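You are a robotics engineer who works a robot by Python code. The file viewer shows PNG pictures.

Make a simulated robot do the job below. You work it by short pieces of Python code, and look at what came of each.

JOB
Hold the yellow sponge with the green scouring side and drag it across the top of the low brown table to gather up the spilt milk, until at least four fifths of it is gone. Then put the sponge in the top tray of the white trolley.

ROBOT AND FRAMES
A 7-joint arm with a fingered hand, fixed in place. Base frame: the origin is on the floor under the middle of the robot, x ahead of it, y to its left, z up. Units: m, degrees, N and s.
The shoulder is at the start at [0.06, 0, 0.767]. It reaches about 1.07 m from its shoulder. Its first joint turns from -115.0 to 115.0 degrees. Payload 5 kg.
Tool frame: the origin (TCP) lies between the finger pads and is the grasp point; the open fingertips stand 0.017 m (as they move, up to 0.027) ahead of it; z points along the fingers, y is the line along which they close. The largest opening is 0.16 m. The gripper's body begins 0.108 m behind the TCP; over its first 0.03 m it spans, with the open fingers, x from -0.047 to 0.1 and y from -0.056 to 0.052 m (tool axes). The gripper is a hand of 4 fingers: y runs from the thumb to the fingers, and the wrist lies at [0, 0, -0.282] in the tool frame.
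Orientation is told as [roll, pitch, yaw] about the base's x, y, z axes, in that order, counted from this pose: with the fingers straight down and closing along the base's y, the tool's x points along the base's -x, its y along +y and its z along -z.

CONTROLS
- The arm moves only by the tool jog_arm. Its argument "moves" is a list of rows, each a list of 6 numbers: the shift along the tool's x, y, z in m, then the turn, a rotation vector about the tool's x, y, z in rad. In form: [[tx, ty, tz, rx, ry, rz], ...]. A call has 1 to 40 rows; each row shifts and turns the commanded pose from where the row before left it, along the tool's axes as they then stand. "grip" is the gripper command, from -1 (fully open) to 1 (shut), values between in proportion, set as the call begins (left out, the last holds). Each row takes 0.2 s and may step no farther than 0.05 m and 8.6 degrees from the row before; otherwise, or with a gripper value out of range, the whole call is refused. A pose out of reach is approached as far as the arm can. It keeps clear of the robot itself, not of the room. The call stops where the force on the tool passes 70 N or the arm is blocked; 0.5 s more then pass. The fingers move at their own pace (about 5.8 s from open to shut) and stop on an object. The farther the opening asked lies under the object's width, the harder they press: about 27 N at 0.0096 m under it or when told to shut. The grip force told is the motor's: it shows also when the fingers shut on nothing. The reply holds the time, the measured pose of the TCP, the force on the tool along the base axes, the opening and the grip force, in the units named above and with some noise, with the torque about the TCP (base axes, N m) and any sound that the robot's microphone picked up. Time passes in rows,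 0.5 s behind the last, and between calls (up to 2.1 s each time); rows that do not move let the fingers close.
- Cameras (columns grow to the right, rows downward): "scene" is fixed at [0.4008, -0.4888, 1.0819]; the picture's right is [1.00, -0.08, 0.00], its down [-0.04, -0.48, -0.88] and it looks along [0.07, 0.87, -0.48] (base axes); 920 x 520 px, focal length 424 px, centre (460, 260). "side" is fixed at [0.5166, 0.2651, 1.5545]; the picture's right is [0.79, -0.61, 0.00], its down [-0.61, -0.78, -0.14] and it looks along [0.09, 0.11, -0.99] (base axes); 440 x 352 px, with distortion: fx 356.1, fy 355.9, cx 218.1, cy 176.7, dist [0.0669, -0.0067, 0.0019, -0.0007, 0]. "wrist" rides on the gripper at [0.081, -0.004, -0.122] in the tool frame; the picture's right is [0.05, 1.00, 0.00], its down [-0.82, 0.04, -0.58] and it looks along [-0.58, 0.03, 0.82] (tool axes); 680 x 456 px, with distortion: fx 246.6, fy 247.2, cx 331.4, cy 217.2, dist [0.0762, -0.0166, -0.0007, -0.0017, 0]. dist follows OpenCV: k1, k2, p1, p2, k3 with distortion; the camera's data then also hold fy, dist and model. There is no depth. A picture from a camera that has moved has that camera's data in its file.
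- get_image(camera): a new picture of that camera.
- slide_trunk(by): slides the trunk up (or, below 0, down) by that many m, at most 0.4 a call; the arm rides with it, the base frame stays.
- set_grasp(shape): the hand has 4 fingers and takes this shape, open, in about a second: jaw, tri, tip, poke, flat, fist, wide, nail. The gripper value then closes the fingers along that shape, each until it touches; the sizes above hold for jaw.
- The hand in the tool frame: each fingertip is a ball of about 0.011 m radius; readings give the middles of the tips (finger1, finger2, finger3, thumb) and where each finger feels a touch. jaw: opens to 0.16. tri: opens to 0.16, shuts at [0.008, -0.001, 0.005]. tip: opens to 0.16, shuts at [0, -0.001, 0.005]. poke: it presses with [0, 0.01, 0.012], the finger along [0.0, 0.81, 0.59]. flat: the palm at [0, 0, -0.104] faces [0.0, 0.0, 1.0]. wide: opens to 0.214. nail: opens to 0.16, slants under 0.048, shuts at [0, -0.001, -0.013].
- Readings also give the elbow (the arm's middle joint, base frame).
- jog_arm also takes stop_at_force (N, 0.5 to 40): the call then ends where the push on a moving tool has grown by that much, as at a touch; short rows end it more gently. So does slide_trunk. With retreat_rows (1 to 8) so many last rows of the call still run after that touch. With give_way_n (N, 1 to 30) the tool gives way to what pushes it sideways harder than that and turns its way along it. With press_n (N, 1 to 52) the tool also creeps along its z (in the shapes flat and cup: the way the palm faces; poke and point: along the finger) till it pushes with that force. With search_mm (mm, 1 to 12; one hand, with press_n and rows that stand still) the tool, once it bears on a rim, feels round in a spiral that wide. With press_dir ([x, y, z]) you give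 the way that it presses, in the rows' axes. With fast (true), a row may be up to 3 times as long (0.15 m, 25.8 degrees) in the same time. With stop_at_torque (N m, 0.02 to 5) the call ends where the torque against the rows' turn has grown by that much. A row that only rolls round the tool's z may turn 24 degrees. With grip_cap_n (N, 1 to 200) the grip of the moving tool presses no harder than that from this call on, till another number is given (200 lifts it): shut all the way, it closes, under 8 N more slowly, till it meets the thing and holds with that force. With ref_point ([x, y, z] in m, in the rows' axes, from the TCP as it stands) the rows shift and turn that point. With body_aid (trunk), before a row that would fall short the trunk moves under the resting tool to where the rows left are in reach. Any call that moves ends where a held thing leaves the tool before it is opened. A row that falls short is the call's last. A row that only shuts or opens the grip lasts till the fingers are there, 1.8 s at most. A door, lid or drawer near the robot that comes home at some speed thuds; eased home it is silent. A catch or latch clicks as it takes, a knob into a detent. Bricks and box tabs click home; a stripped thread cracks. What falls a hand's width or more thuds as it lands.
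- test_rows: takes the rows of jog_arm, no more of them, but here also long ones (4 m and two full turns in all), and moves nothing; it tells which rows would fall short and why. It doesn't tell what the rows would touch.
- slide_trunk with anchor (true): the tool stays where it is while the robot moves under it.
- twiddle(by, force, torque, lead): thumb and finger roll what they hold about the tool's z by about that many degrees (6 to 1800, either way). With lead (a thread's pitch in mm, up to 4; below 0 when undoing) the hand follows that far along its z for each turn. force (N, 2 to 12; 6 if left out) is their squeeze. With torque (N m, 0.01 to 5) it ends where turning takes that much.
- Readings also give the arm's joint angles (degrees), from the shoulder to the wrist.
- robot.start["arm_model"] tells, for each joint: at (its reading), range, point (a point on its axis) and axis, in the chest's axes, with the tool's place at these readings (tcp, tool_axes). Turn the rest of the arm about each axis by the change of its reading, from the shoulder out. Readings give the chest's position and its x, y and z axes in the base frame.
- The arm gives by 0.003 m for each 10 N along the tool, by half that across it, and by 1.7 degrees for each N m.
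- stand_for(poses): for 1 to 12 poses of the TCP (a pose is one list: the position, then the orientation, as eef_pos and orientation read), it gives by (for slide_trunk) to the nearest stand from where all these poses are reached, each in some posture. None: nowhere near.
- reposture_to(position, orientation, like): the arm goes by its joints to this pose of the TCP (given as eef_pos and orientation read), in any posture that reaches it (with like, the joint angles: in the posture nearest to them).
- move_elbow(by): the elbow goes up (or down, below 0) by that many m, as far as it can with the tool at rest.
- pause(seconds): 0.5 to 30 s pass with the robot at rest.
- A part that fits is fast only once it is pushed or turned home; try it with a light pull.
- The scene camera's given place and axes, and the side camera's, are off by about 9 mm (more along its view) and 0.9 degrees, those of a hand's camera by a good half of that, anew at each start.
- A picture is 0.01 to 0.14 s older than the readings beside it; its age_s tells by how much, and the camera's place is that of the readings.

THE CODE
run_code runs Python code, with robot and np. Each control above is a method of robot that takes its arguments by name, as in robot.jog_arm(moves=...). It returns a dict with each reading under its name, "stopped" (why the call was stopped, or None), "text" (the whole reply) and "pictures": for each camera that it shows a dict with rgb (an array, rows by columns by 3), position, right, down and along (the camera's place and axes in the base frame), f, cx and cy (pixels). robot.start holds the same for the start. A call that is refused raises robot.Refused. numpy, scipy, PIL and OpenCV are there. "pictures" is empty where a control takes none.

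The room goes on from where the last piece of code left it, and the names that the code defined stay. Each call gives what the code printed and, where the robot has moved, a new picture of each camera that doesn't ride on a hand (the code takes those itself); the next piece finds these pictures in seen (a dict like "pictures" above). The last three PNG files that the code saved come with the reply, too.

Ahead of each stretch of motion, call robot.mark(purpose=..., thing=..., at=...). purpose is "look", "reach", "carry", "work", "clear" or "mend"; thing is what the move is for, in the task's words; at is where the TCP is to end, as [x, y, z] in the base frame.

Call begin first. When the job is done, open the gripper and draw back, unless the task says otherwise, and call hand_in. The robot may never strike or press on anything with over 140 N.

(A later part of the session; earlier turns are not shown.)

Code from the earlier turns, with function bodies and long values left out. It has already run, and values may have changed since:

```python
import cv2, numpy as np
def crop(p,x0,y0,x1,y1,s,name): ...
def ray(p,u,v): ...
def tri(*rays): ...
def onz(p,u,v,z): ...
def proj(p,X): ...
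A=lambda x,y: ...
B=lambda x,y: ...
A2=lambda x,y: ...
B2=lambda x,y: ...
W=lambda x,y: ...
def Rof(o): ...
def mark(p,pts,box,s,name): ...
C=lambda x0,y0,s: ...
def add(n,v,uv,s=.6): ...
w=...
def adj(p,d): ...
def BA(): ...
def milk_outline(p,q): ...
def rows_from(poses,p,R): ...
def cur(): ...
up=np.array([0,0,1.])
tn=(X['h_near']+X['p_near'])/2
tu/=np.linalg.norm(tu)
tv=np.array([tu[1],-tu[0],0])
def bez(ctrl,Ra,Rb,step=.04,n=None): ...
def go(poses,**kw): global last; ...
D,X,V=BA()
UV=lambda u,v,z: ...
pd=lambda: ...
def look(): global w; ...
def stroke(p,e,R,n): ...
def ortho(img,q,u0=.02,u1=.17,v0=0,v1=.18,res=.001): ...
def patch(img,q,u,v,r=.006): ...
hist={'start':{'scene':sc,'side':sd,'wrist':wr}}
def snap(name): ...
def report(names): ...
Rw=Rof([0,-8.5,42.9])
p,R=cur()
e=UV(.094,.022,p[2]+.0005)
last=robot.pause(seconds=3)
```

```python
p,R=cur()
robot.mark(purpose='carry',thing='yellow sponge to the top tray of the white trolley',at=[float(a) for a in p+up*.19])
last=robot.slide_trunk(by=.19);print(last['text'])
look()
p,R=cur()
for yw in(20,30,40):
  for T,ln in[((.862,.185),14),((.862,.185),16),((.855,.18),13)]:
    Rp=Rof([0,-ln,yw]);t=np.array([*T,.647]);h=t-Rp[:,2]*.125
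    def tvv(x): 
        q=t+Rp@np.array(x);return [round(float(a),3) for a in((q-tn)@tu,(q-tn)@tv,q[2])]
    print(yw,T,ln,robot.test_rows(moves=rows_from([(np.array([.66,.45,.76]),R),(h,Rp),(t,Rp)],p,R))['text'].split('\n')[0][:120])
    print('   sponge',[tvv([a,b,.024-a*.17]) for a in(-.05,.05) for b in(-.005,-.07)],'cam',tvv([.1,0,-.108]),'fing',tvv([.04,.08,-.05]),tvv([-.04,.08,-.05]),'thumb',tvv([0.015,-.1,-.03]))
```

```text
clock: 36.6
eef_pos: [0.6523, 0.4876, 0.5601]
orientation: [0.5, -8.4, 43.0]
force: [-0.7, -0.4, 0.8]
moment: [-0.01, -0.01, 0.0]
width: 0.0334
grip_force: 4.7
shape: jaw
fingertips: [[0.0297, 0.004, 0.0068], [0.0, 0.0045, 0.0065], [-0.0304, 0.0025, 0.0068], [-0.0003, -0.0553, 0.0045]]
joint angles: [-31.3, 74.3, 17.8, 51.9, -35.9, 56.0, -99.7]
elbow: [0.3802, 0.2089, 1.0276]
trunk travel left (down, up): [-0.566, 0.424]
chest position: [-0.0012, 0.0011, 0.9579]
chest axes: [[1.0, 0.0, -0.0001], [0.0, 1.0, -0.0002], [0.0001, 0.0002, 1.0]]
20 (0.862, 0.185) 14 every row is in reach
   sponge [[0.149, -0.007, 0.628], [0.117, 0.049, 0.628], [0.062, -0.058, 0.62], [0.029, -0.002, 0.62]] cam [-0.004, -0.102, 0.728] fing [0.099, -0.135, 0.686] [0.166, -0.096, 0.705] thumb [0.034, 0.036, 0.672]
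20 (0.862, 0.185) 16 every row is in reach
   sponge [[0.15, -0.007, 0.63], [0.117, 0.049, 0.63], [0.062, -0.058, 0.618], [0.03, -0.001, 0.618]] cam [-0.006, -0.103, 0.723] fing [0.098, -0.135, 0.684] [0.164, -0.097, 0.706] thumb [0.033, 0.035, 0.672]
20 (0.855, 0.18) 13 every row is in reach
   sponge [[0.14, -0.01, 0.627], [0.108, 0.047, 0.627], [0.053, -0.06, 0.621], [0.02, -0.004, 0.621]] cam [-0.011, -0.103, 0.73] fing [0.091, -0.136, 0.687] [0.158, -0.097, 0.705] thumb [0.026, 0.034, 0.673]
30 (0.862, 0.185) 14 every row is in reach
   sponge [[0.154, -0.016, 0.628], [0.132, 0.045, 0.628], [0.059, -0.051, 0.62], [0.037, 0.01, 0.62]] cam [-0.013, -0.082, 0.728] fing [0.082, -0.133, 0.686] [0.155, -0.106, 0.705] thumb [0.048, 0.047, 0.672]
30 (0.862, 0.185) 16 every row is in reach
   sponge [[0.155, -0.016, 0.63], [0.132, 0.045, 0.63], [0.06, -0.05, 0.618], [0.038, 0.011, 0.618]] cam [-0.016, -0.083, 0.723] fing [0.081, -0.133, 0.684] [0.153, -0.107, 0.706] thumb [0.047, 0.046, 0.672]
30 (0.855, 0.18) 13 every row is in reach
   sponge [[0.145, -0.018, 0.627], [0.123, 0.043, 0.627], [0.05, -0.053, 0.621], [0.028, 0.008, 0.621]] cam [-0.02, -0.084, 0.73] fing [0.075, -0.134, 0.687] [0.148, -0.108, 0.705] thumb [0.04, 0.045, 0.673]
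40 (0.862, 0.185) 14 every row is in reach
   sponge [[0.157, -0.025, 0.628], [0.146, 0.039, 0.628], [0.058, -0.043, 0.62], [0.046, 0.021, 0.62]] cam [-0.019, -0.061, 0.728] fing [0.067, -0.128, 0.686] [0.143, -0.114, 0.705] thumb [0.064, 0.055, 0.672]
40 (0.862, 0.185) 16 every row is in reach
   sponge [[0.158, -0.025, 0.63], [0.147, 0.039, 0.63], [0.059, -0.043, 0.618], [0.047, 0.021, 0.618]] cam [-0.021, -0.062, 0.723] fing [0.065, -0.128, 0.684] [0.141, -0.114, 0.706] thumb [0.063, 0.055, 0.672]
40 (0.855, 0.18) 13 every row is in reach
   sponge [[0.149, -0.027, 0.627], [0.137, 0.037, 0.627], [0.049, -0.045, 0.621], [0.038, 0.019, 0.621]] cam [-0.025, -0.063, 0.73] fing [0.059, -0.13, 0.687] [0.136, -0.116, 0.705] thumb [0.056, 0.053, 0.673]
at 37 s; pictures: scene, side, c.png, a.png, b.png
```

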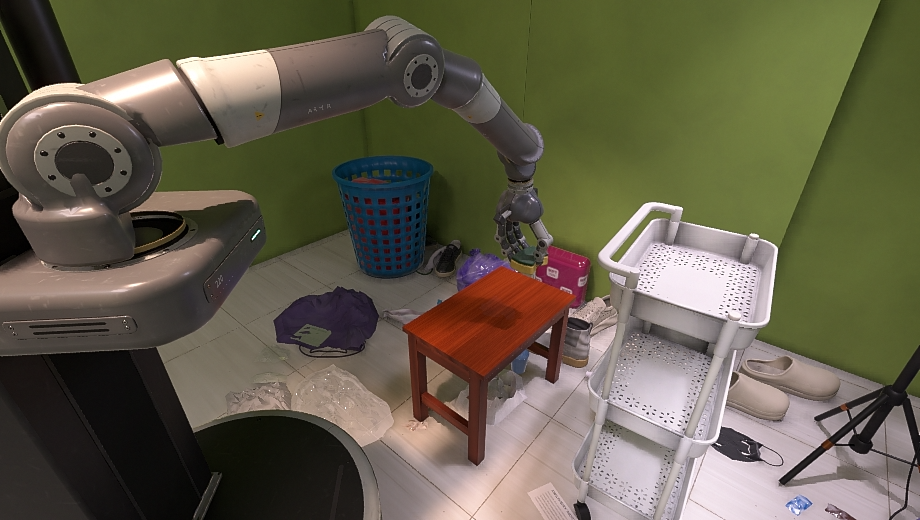

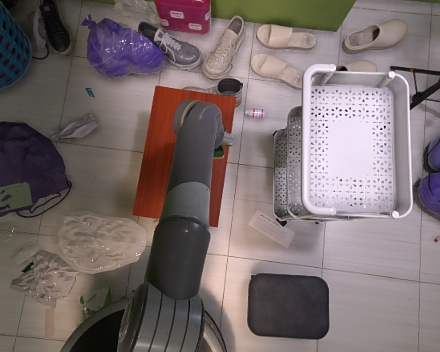

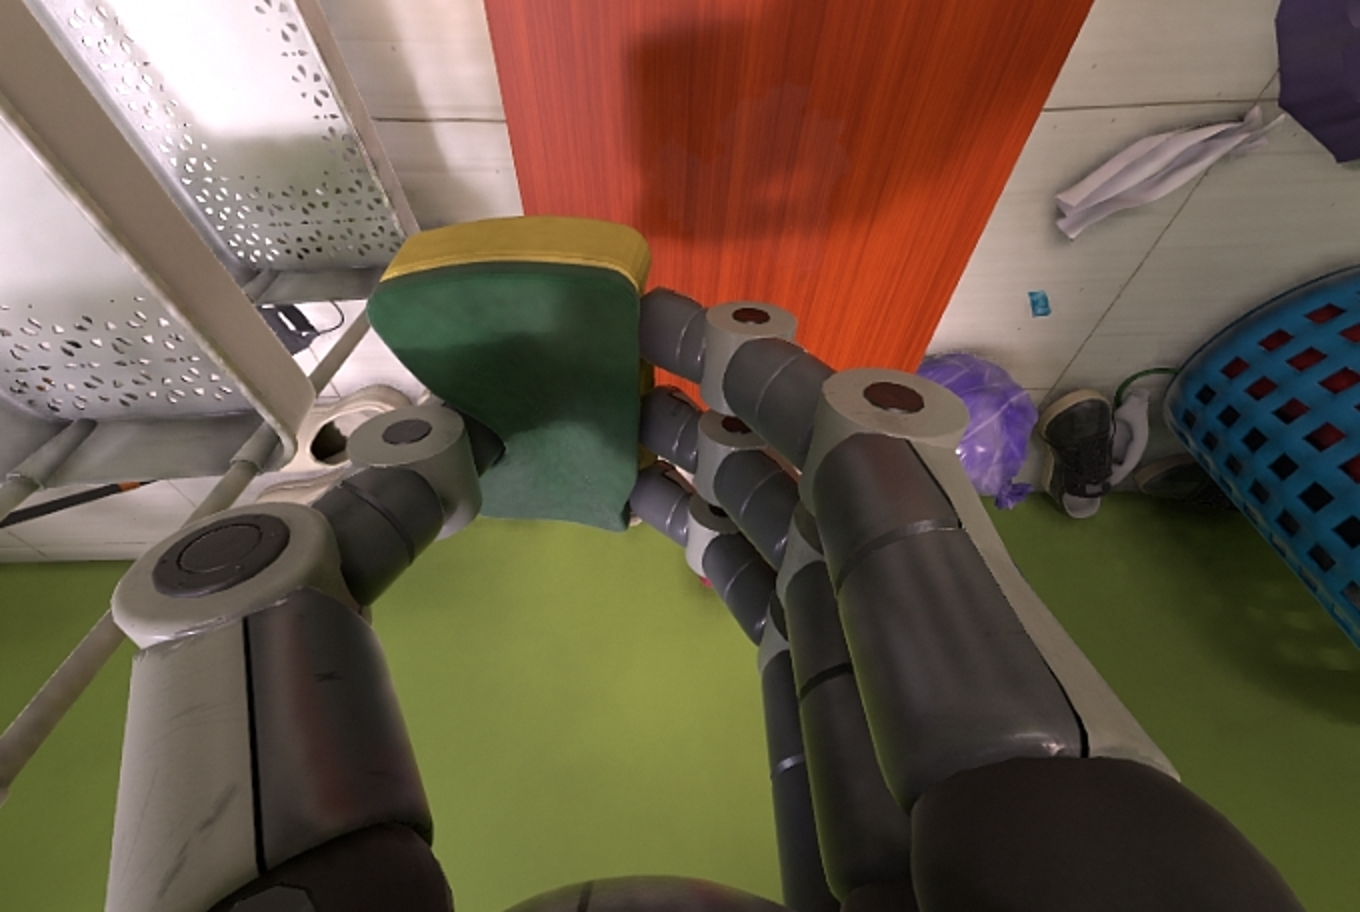

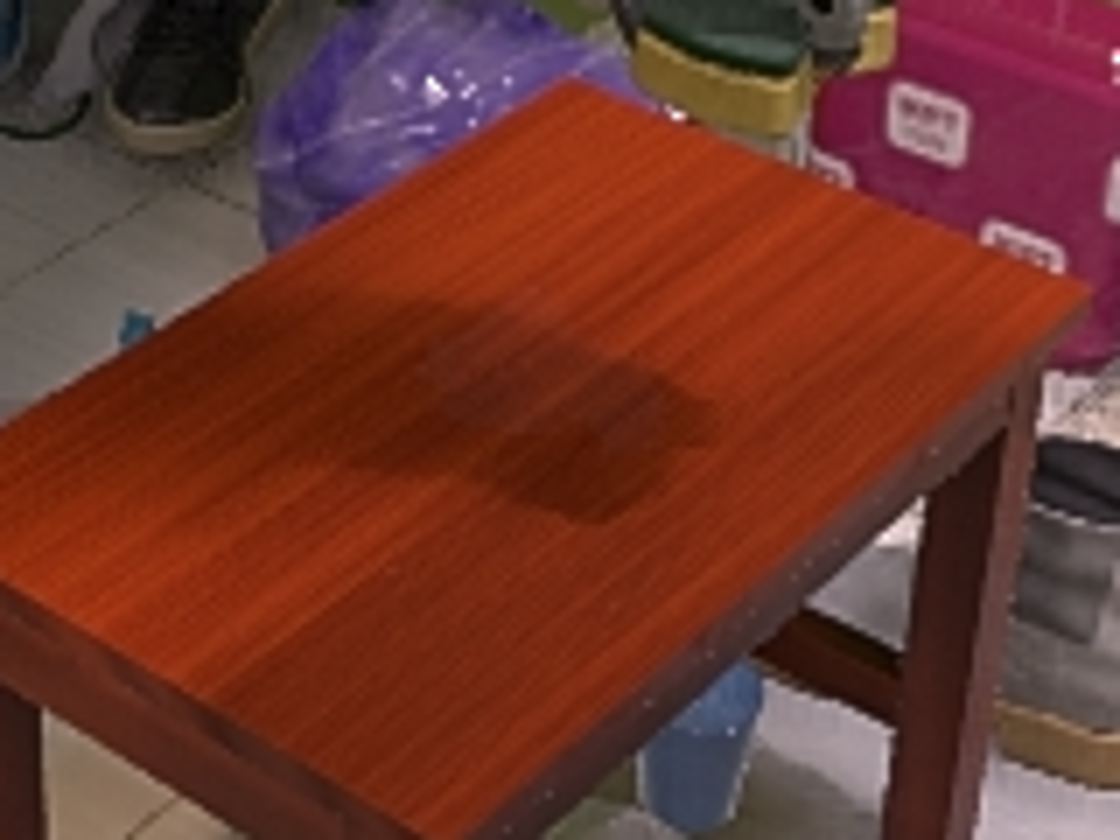

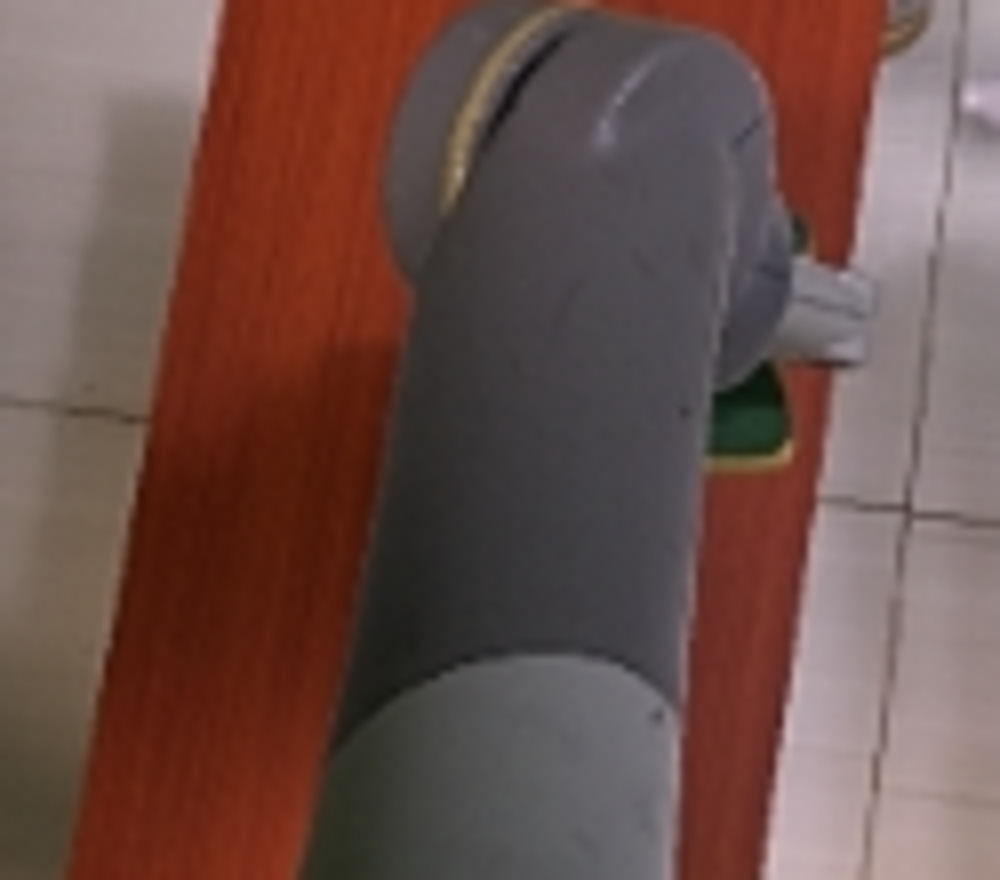

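```python
p,R=cur()
Rp=Rof([0,-15,32]);T=np.array([.872,.178,.648]);H=T+np.array([-.012,-.005,.105])
path=bez([p,[.645,.485,.83],[.68,.44,.85],[.835,.19,.85],H],R,Rp,.045)
ok=True
for q,Q in path:
    pts=np.array([q+Q@np.array(x) for x in [[a,b,.026-a*.17] for a in(-.05,.05) for b in(.015,-.03,-.07)]+[[0,-.1,-.02],[.04,.06,-.02]]])
    a=(pts-tn)@tv;near=(a>-.18)&(a<-.11)
    if near.any(): 
        c=pts[near,2].min()-.708;print(q.round(3),'over handle',round(c,3));ok&=c>.025
tr=robot.test_rows(moves=rows_from(path+[(T,Rp),(T-Rp[:,1]*.033,Rp),(T-Rp[:,1]*.033-Rp[:,2]*.14,Rp)],p,R))['text'];print(len(path),tr,(T-tn)@tu,(T-tn)@tv)
if ok and tr.startswith('every row'):
    robot.mark(purpose='carry',thing='yellow sponge to the top tray of the white trolley',at=[float(a) for a in H])
    go(path,grip=1,grip_cap_n=10)
    w=robot.get_image(camera='wrist')['pictures']['wrist']
    fp=[T+Rp@np.array([a,b,.024-a*.17]) for a in(-.05,.05) for b in(-.005,-.07)]
    mark(adj(w,D[2]),np.array(fp+[X[k] for k in['h_far','h_near','p_far','p_near','fl2','fl3','fl4']]),(0,0,680,456),2,'c.png')
    crop(robot.get_image(camera='scene')['pictures']['scene'],570,110,810,350,4,'a.png')
```

```text
[0.73  0.359 0.824] over handle 0.093
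[0.753 0.323 0.827] over handle 0.091
[0.776 0.288 0.825] over handle 0.088
[0.798 0.256 0.818] over handle 0.082
[0.817 0.228 0.809] over handle 0.072
[0.834 0.205 0.796] over handle 0.098
[0.846 0.188 0.782] over handle 0.083
[0.855 0.178 0.768] over handle 0.069
20 every row is in reach
fingertips at the last pose, as now bent (base frame): [[0.832, 0.12, 0.77], [0.857, 0.136, 0.778], [0.882, 0.15, 0.786], [0.888, 0.085, 0.781]] 0.10381539669489179 -0.027781445548325404
clock: 41.0
eef_pos: [0.8597, 0.1747, 0.7556]
orientation: [-0.2, -14.8, 32.0]
force: [-0.5, -0.2, -0.7]
moment: [0.03, -0.01, 0.0]
width: 0.0348
grip_force: 4.7
shape: jaw
fingertips: [[0.0297, 0.004, 0.0068], [0.0, 0.0045, 0.0065], [-0.0304, 0.0025, 0.0068], [-0.0003, -0.0553, 0.0045]]
joint angles: [-3.8, 63.7, 18.1, 43.6, -32.1, 70.9, -126.6]
elbow: [0.4211, 0.0381, 1.0954]
joints allow a turn about the tool's z of: [320.0, -50.0]
trunk travel left (down, up): [-0.566, 0.424]
chest position: [-0.0011, 0.001, 0.9579]
chest axes: [[1.0, 0.0, -0.0002], [0.0, 1.0, -0.0001], [0.0002, 0.0001, 1.0]]
at 41 s; pictures: scene, side, c.png, a.png
```

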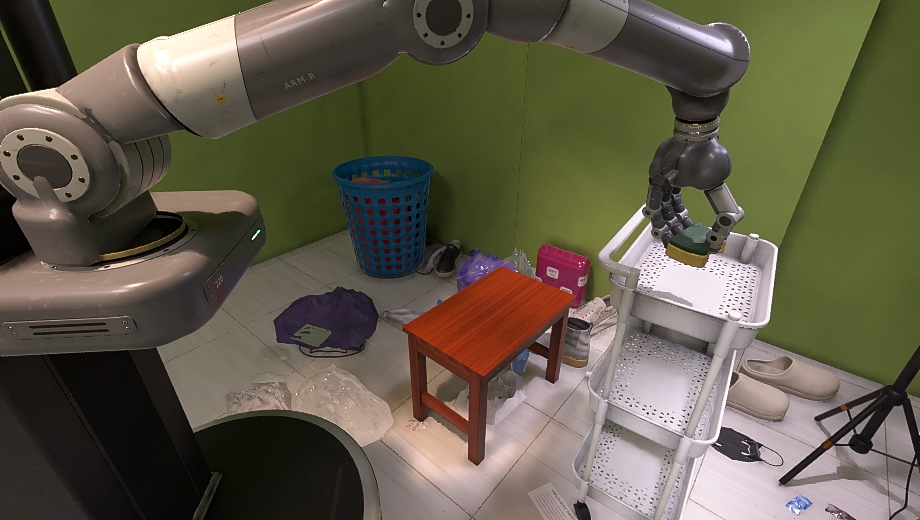

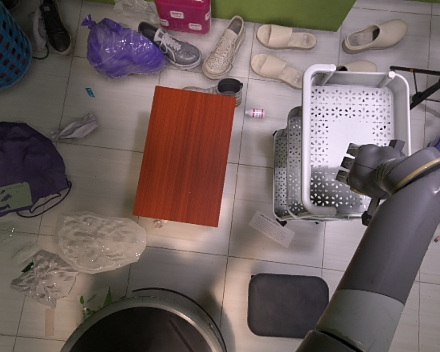

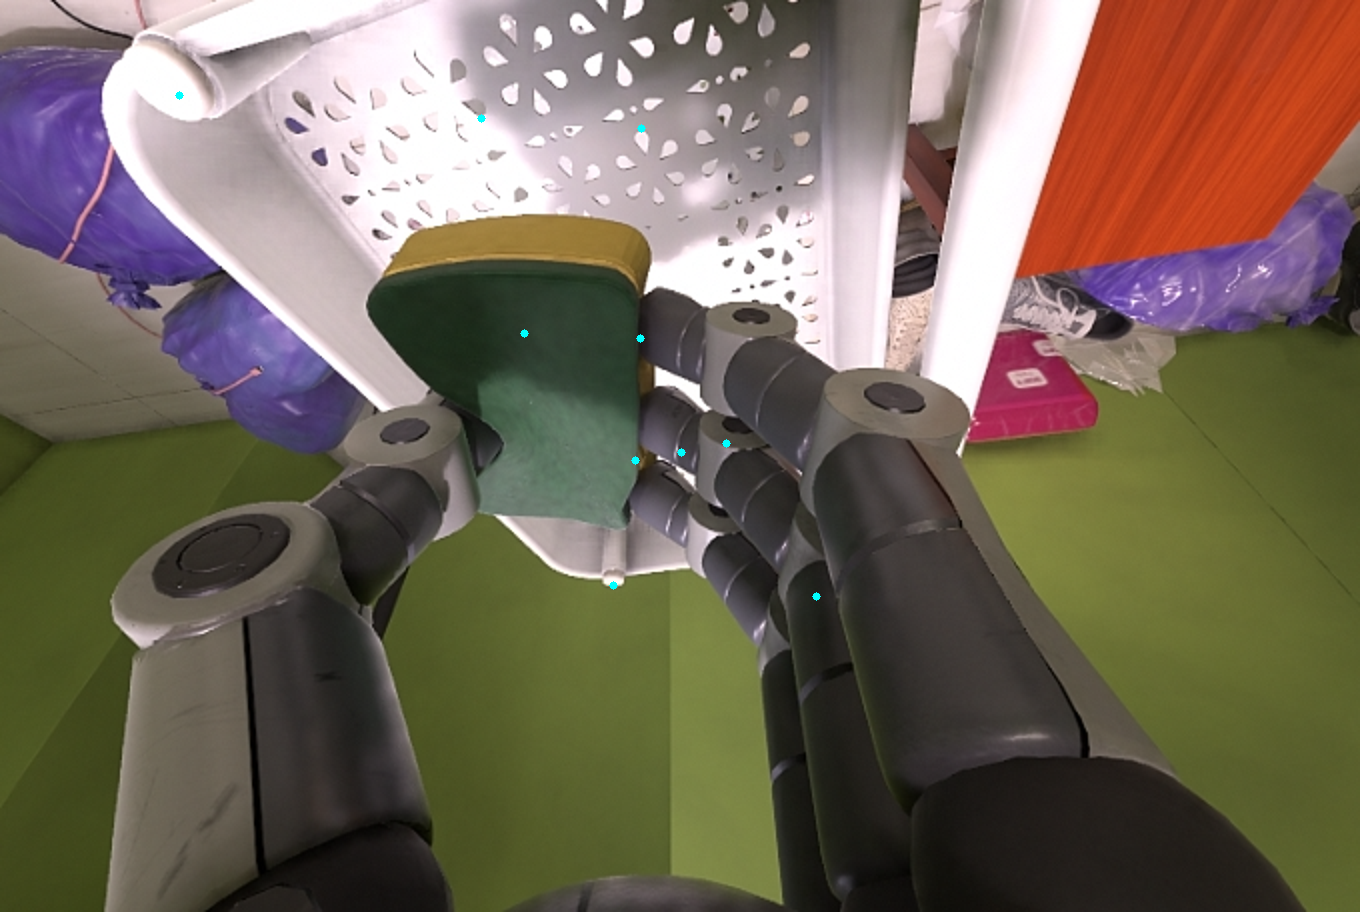

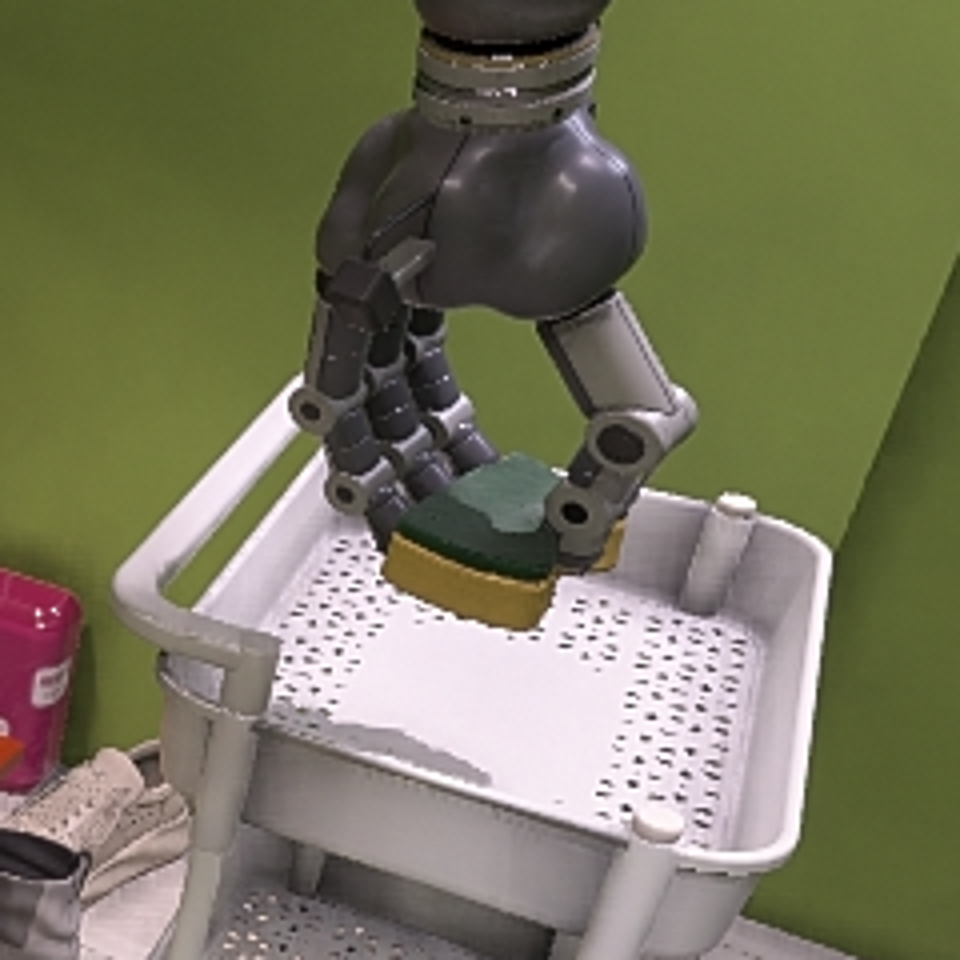

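```python
p,R=cur()
robot.mark(purpose='carry',thing='yellow sponge to the top tray of the white trolley',at=[float(a) for a in T])
go(bez([p,T+up*.06,T+up*.016],R,Rp,n=6))
if last['stopped'] is None and np.linalg.norm(last['force'])<3:
    p,R=cur()
    go([(np.array([T[0],T[1],z]),Rp) for z in np.arange(p[2]-.003,.633,-.003)],stop_at_force=2.5)
w=robot.get_image(camera='wrist')['pictures']['wrist'];crop(w,0,0,680,456,2,'c.png')
crop(robot.get_image(camera='scene')['pictures']['scene'],570,150,800,350,5,'a.png')
```

```text
clock: 42.7
eef_pos: [0.874, 0.1761, 0.664]
orientation: [0.0, -15.5, 32.0]
force: [-0.3, -0.1, 0.1]
moment: [0.0, 0.02, 0.0]
width: 0.0343
grip_force: 4.3
shape: jaw
fingertips: [[0.0297, 0.004, 0.0068], [0.0, 0.0045, 0.0065], [-0.0304, 0.0025, 0.0068], [-0.0003, -0.0553, 0.0045]]
joint angles: [-4.3, 73.0, 18.3, 38.9, -31.2, 64.7, -125.5]
elbow: [0.4401, 0.0397, 1.0362]
joints allow a turn about the tool's z of: [320.0, -50.0]
trunk travel left (down, up): [-0.566, 0.424]
chest position: [-0.0013, 0.001, 0.9579]
chest axes: [[1.0, 0.0, 0.0], [0.0, 1.0, -0.0001], [0.0, 0.0001, 1.0]]
clock: 45.1
eef_pos: [0.8696, 0.1787, 0.6413]
orientation: [0.1, -14.9, 32.1]
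force: [-0.5, 0.6, 1.7]
moment: [-0.02, 0.02, -0.01]
width: 0.0328
grip_force: 6.8
shape: jaw
fingertips: [[0.0305, 0.0023, 0.0068], [0.0, 0.0045, 0.0065], [-0.0303, 0.0039, 0.0059], [0.0, -0.0543, 0.0036]]
joint angles: [-4.6, 74.9, 18.2, 38.4, -31.1, 63.6, -125.0]
elbow: [0.4412, 0.041, 1.0239]
joints allow a turn about the tool's z of: [320.0, -50.0]
trunk travel left (down, up): [-0.567, 0.423]
chest position: [-0.0012, 0.001, 0.9579]
chest axes: [[1.0, 0.0, 0.0], [0.0, 1.0, -0.0001], [0.0, 0.0001, 1.0]]
stopped in row 10: the force on the tool changed by as much as was asked; the commanded pose now lies on the row's line, as far along as the tool got
at 45 s; pictures: scene, side, c.png, a.png
```

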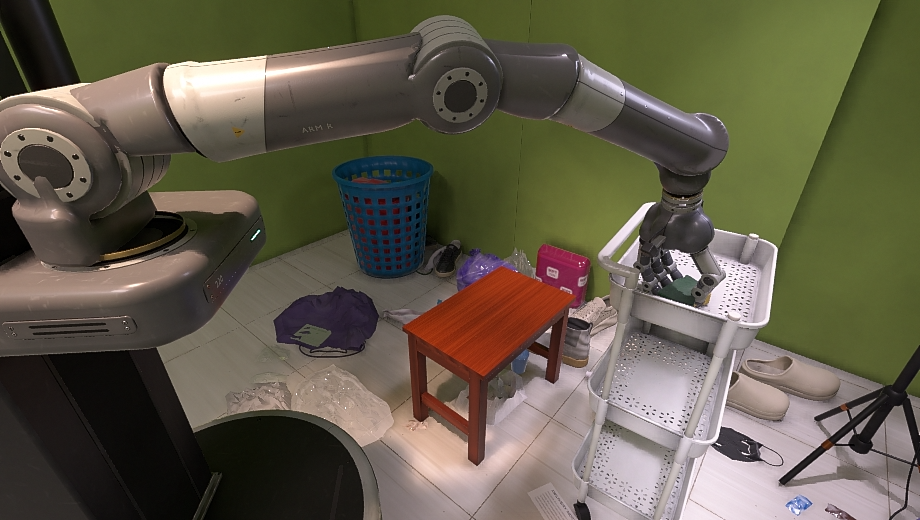

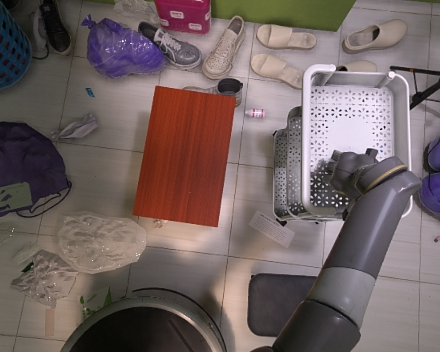

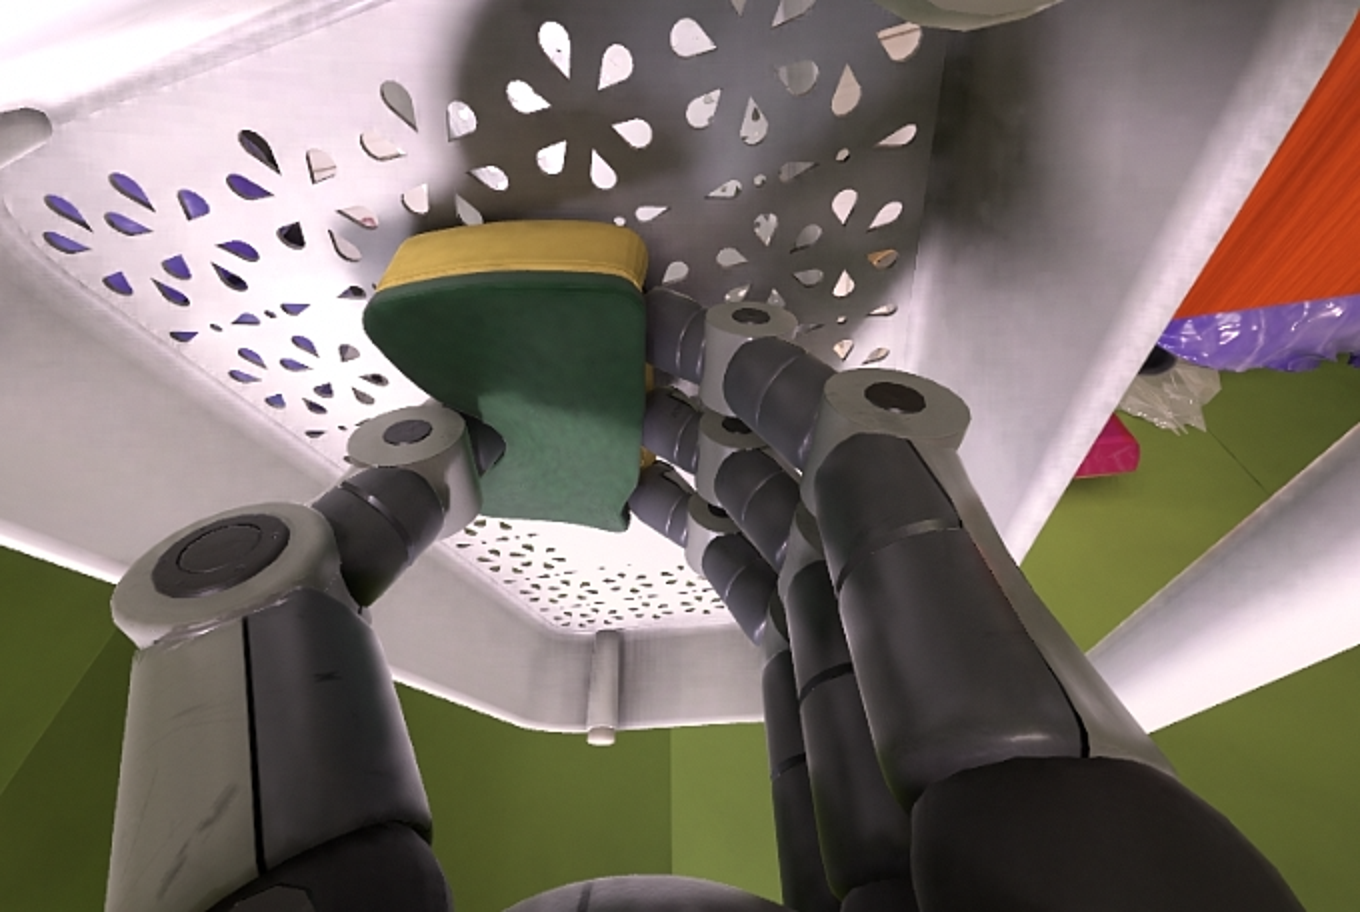

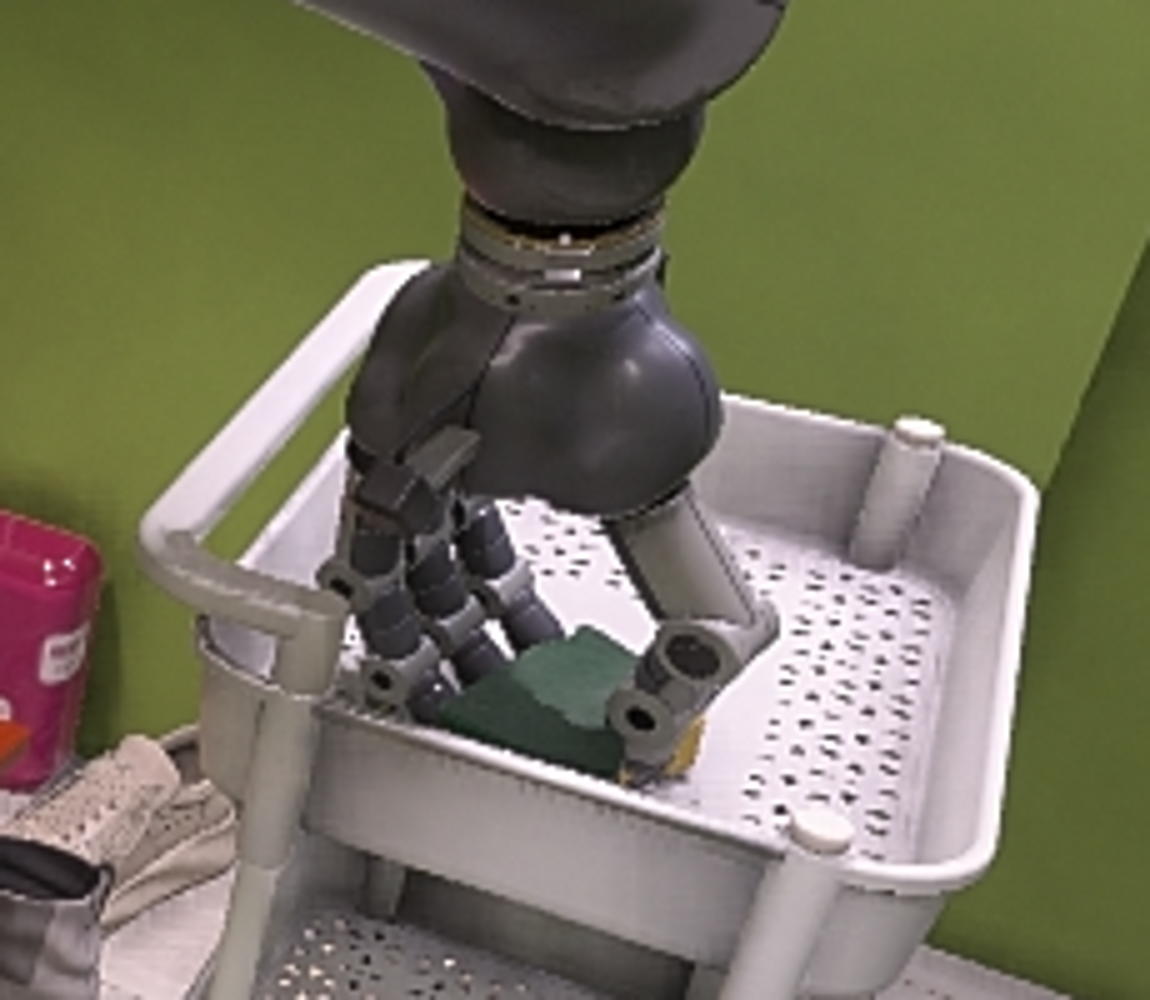

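```python
p,R=cur();e=p-Rp[:,1]*.028+up*.004
robot.mark(purpose='clear',thing='yellow sponge in the top tray of the white trolley',at=[float(a) for a in e])
go(bez([p,e],R,Rp,n=15),grip=-.32)
w=robot.get_image(camera='wrist')['pictures']['wrist'];crop(w,0,0,680,456,2,'c.png')
```

```text
clock: 49.1
eef_pos: [0.884, 0.1552, 0.6451]
orientation: [0.4, -14.9, 32.0]
force: [-0.7, 1.0, 1.7]
moment: [-0.03, -0.01, -0.01]
width: 0.1062
grip_force: 0.0
shape: jaw
fingertips: [[0.0302, 0.0645, 0.0071], [-0.0006, 0.0634, 0.006], [-0.0308, 0.0625, 0.0061], [-0.0004, -0.0656, 0.0044]]
joint angles: [-3.8, 78.0, 18.1, 31.3, -31.5, 68.4, -129.7]
elbow: [0.4418, 0.0402, 1.0008]
joints allow a turn about the tool's z of: [320.0, -40.0]
trunk travel left (down, up): [-0.567, 0.423]
chest position: [-0.0012, 0.001, 0.9579]
chest axes: [[1.0, 0.0, -0.0001], [0.0, 1.0, -0.0001], [0.0001, 0.0001, 1.0]]
at 49 s; pictures: scene, side, c.png
```

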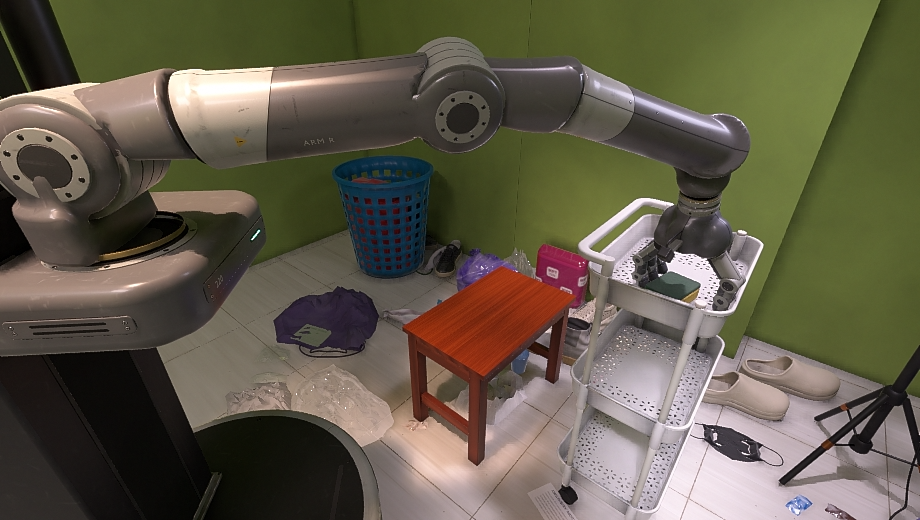

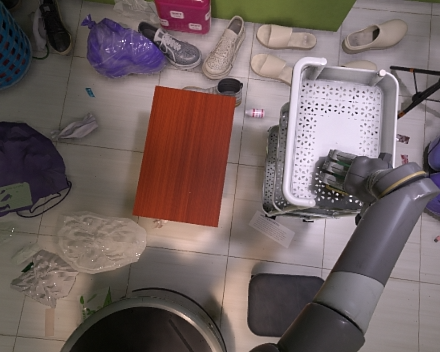

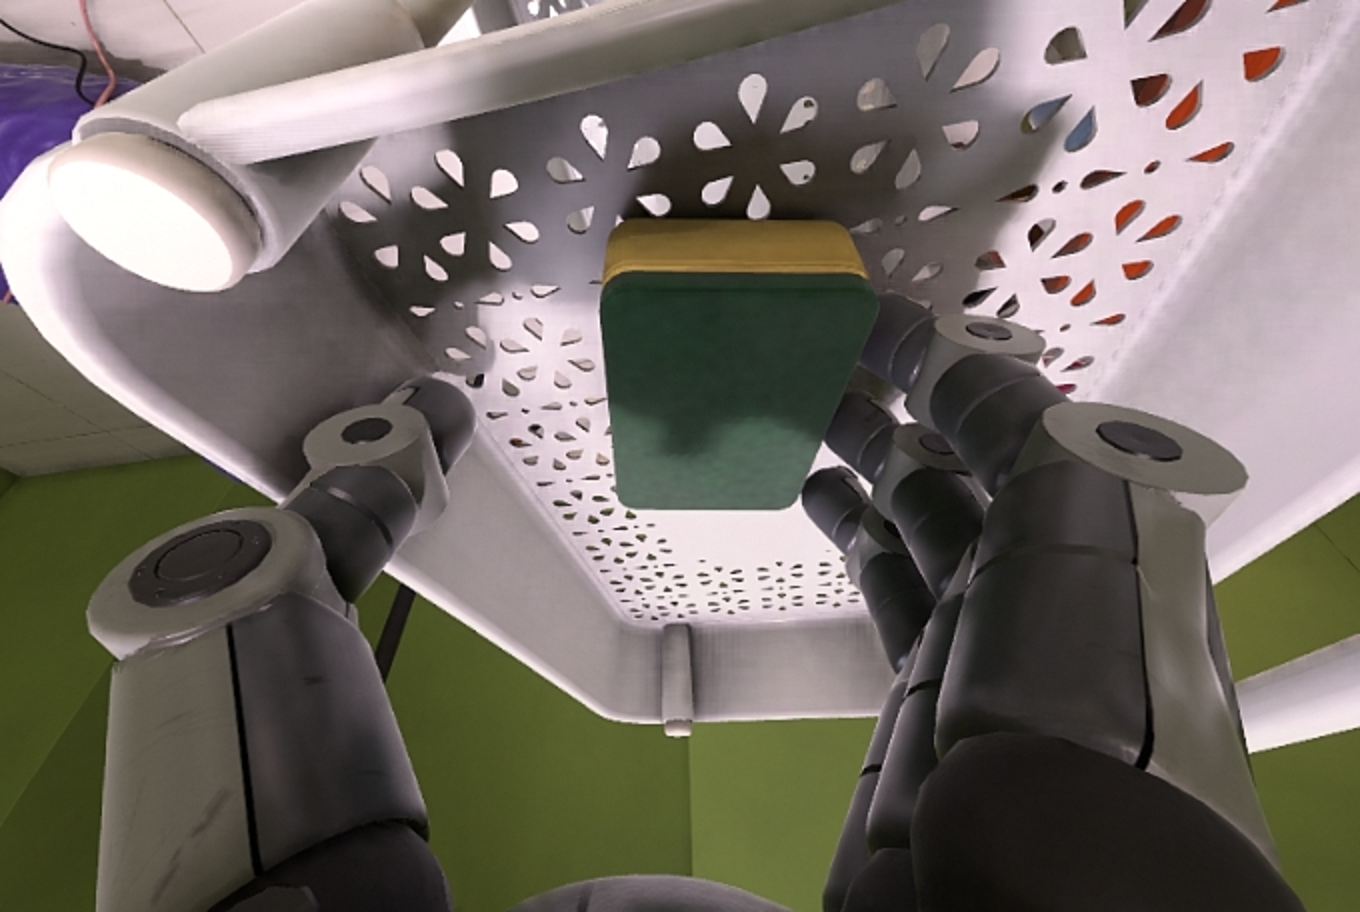

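```python
last=robot.pause(seconds=1);print(last['text'])
snap('m1')
crop(hist['m1']['scene'],560,170,790,350,5,'a.png')
crop(hist['m1']['side'],250,40,430,235,6,'b.png')
crop(hist['m1']['wrist'],0,0,680,456,2,'c.png')
```

```text
clock: 50.3
eef_pos: [0.8839, 0.1553, 0.6448]
orientation: [0.4, -14.9, 32.0]
force: [0.4, 0.4, -0.4]
mean force: [-0.08, 0.21, -0.14]
moment: [0.02, -0.01, 0.01]
width: 0.1062
grip_force: 0.1
shape: jaw
fingertips: [[0.0302, 0.0645, 0.0071], [-0.0006, 0.0634, 0.006], [-0.0308, 0.0625, 0.0061], [-0.0004, -0.0656, 0.0044]]
joint angles: [-3.8, 78.0, 18.1, 31.3, -31.5, 68.3, -129.6]
elbow: [0.4418, 0.0402, 1.0008]
trunk travel left (down, up): [-0.567, 0.423]
chest position: [-0.0012, 0.001, 0.9579]
chest axes: [[1.0, 0.0, -0.0001], [0.0, 1.0, -0.0001], [0.0001, 0.0001, 1.0]]
at 50 s; pictures: scene, side, a.png, b.png, c.png
```

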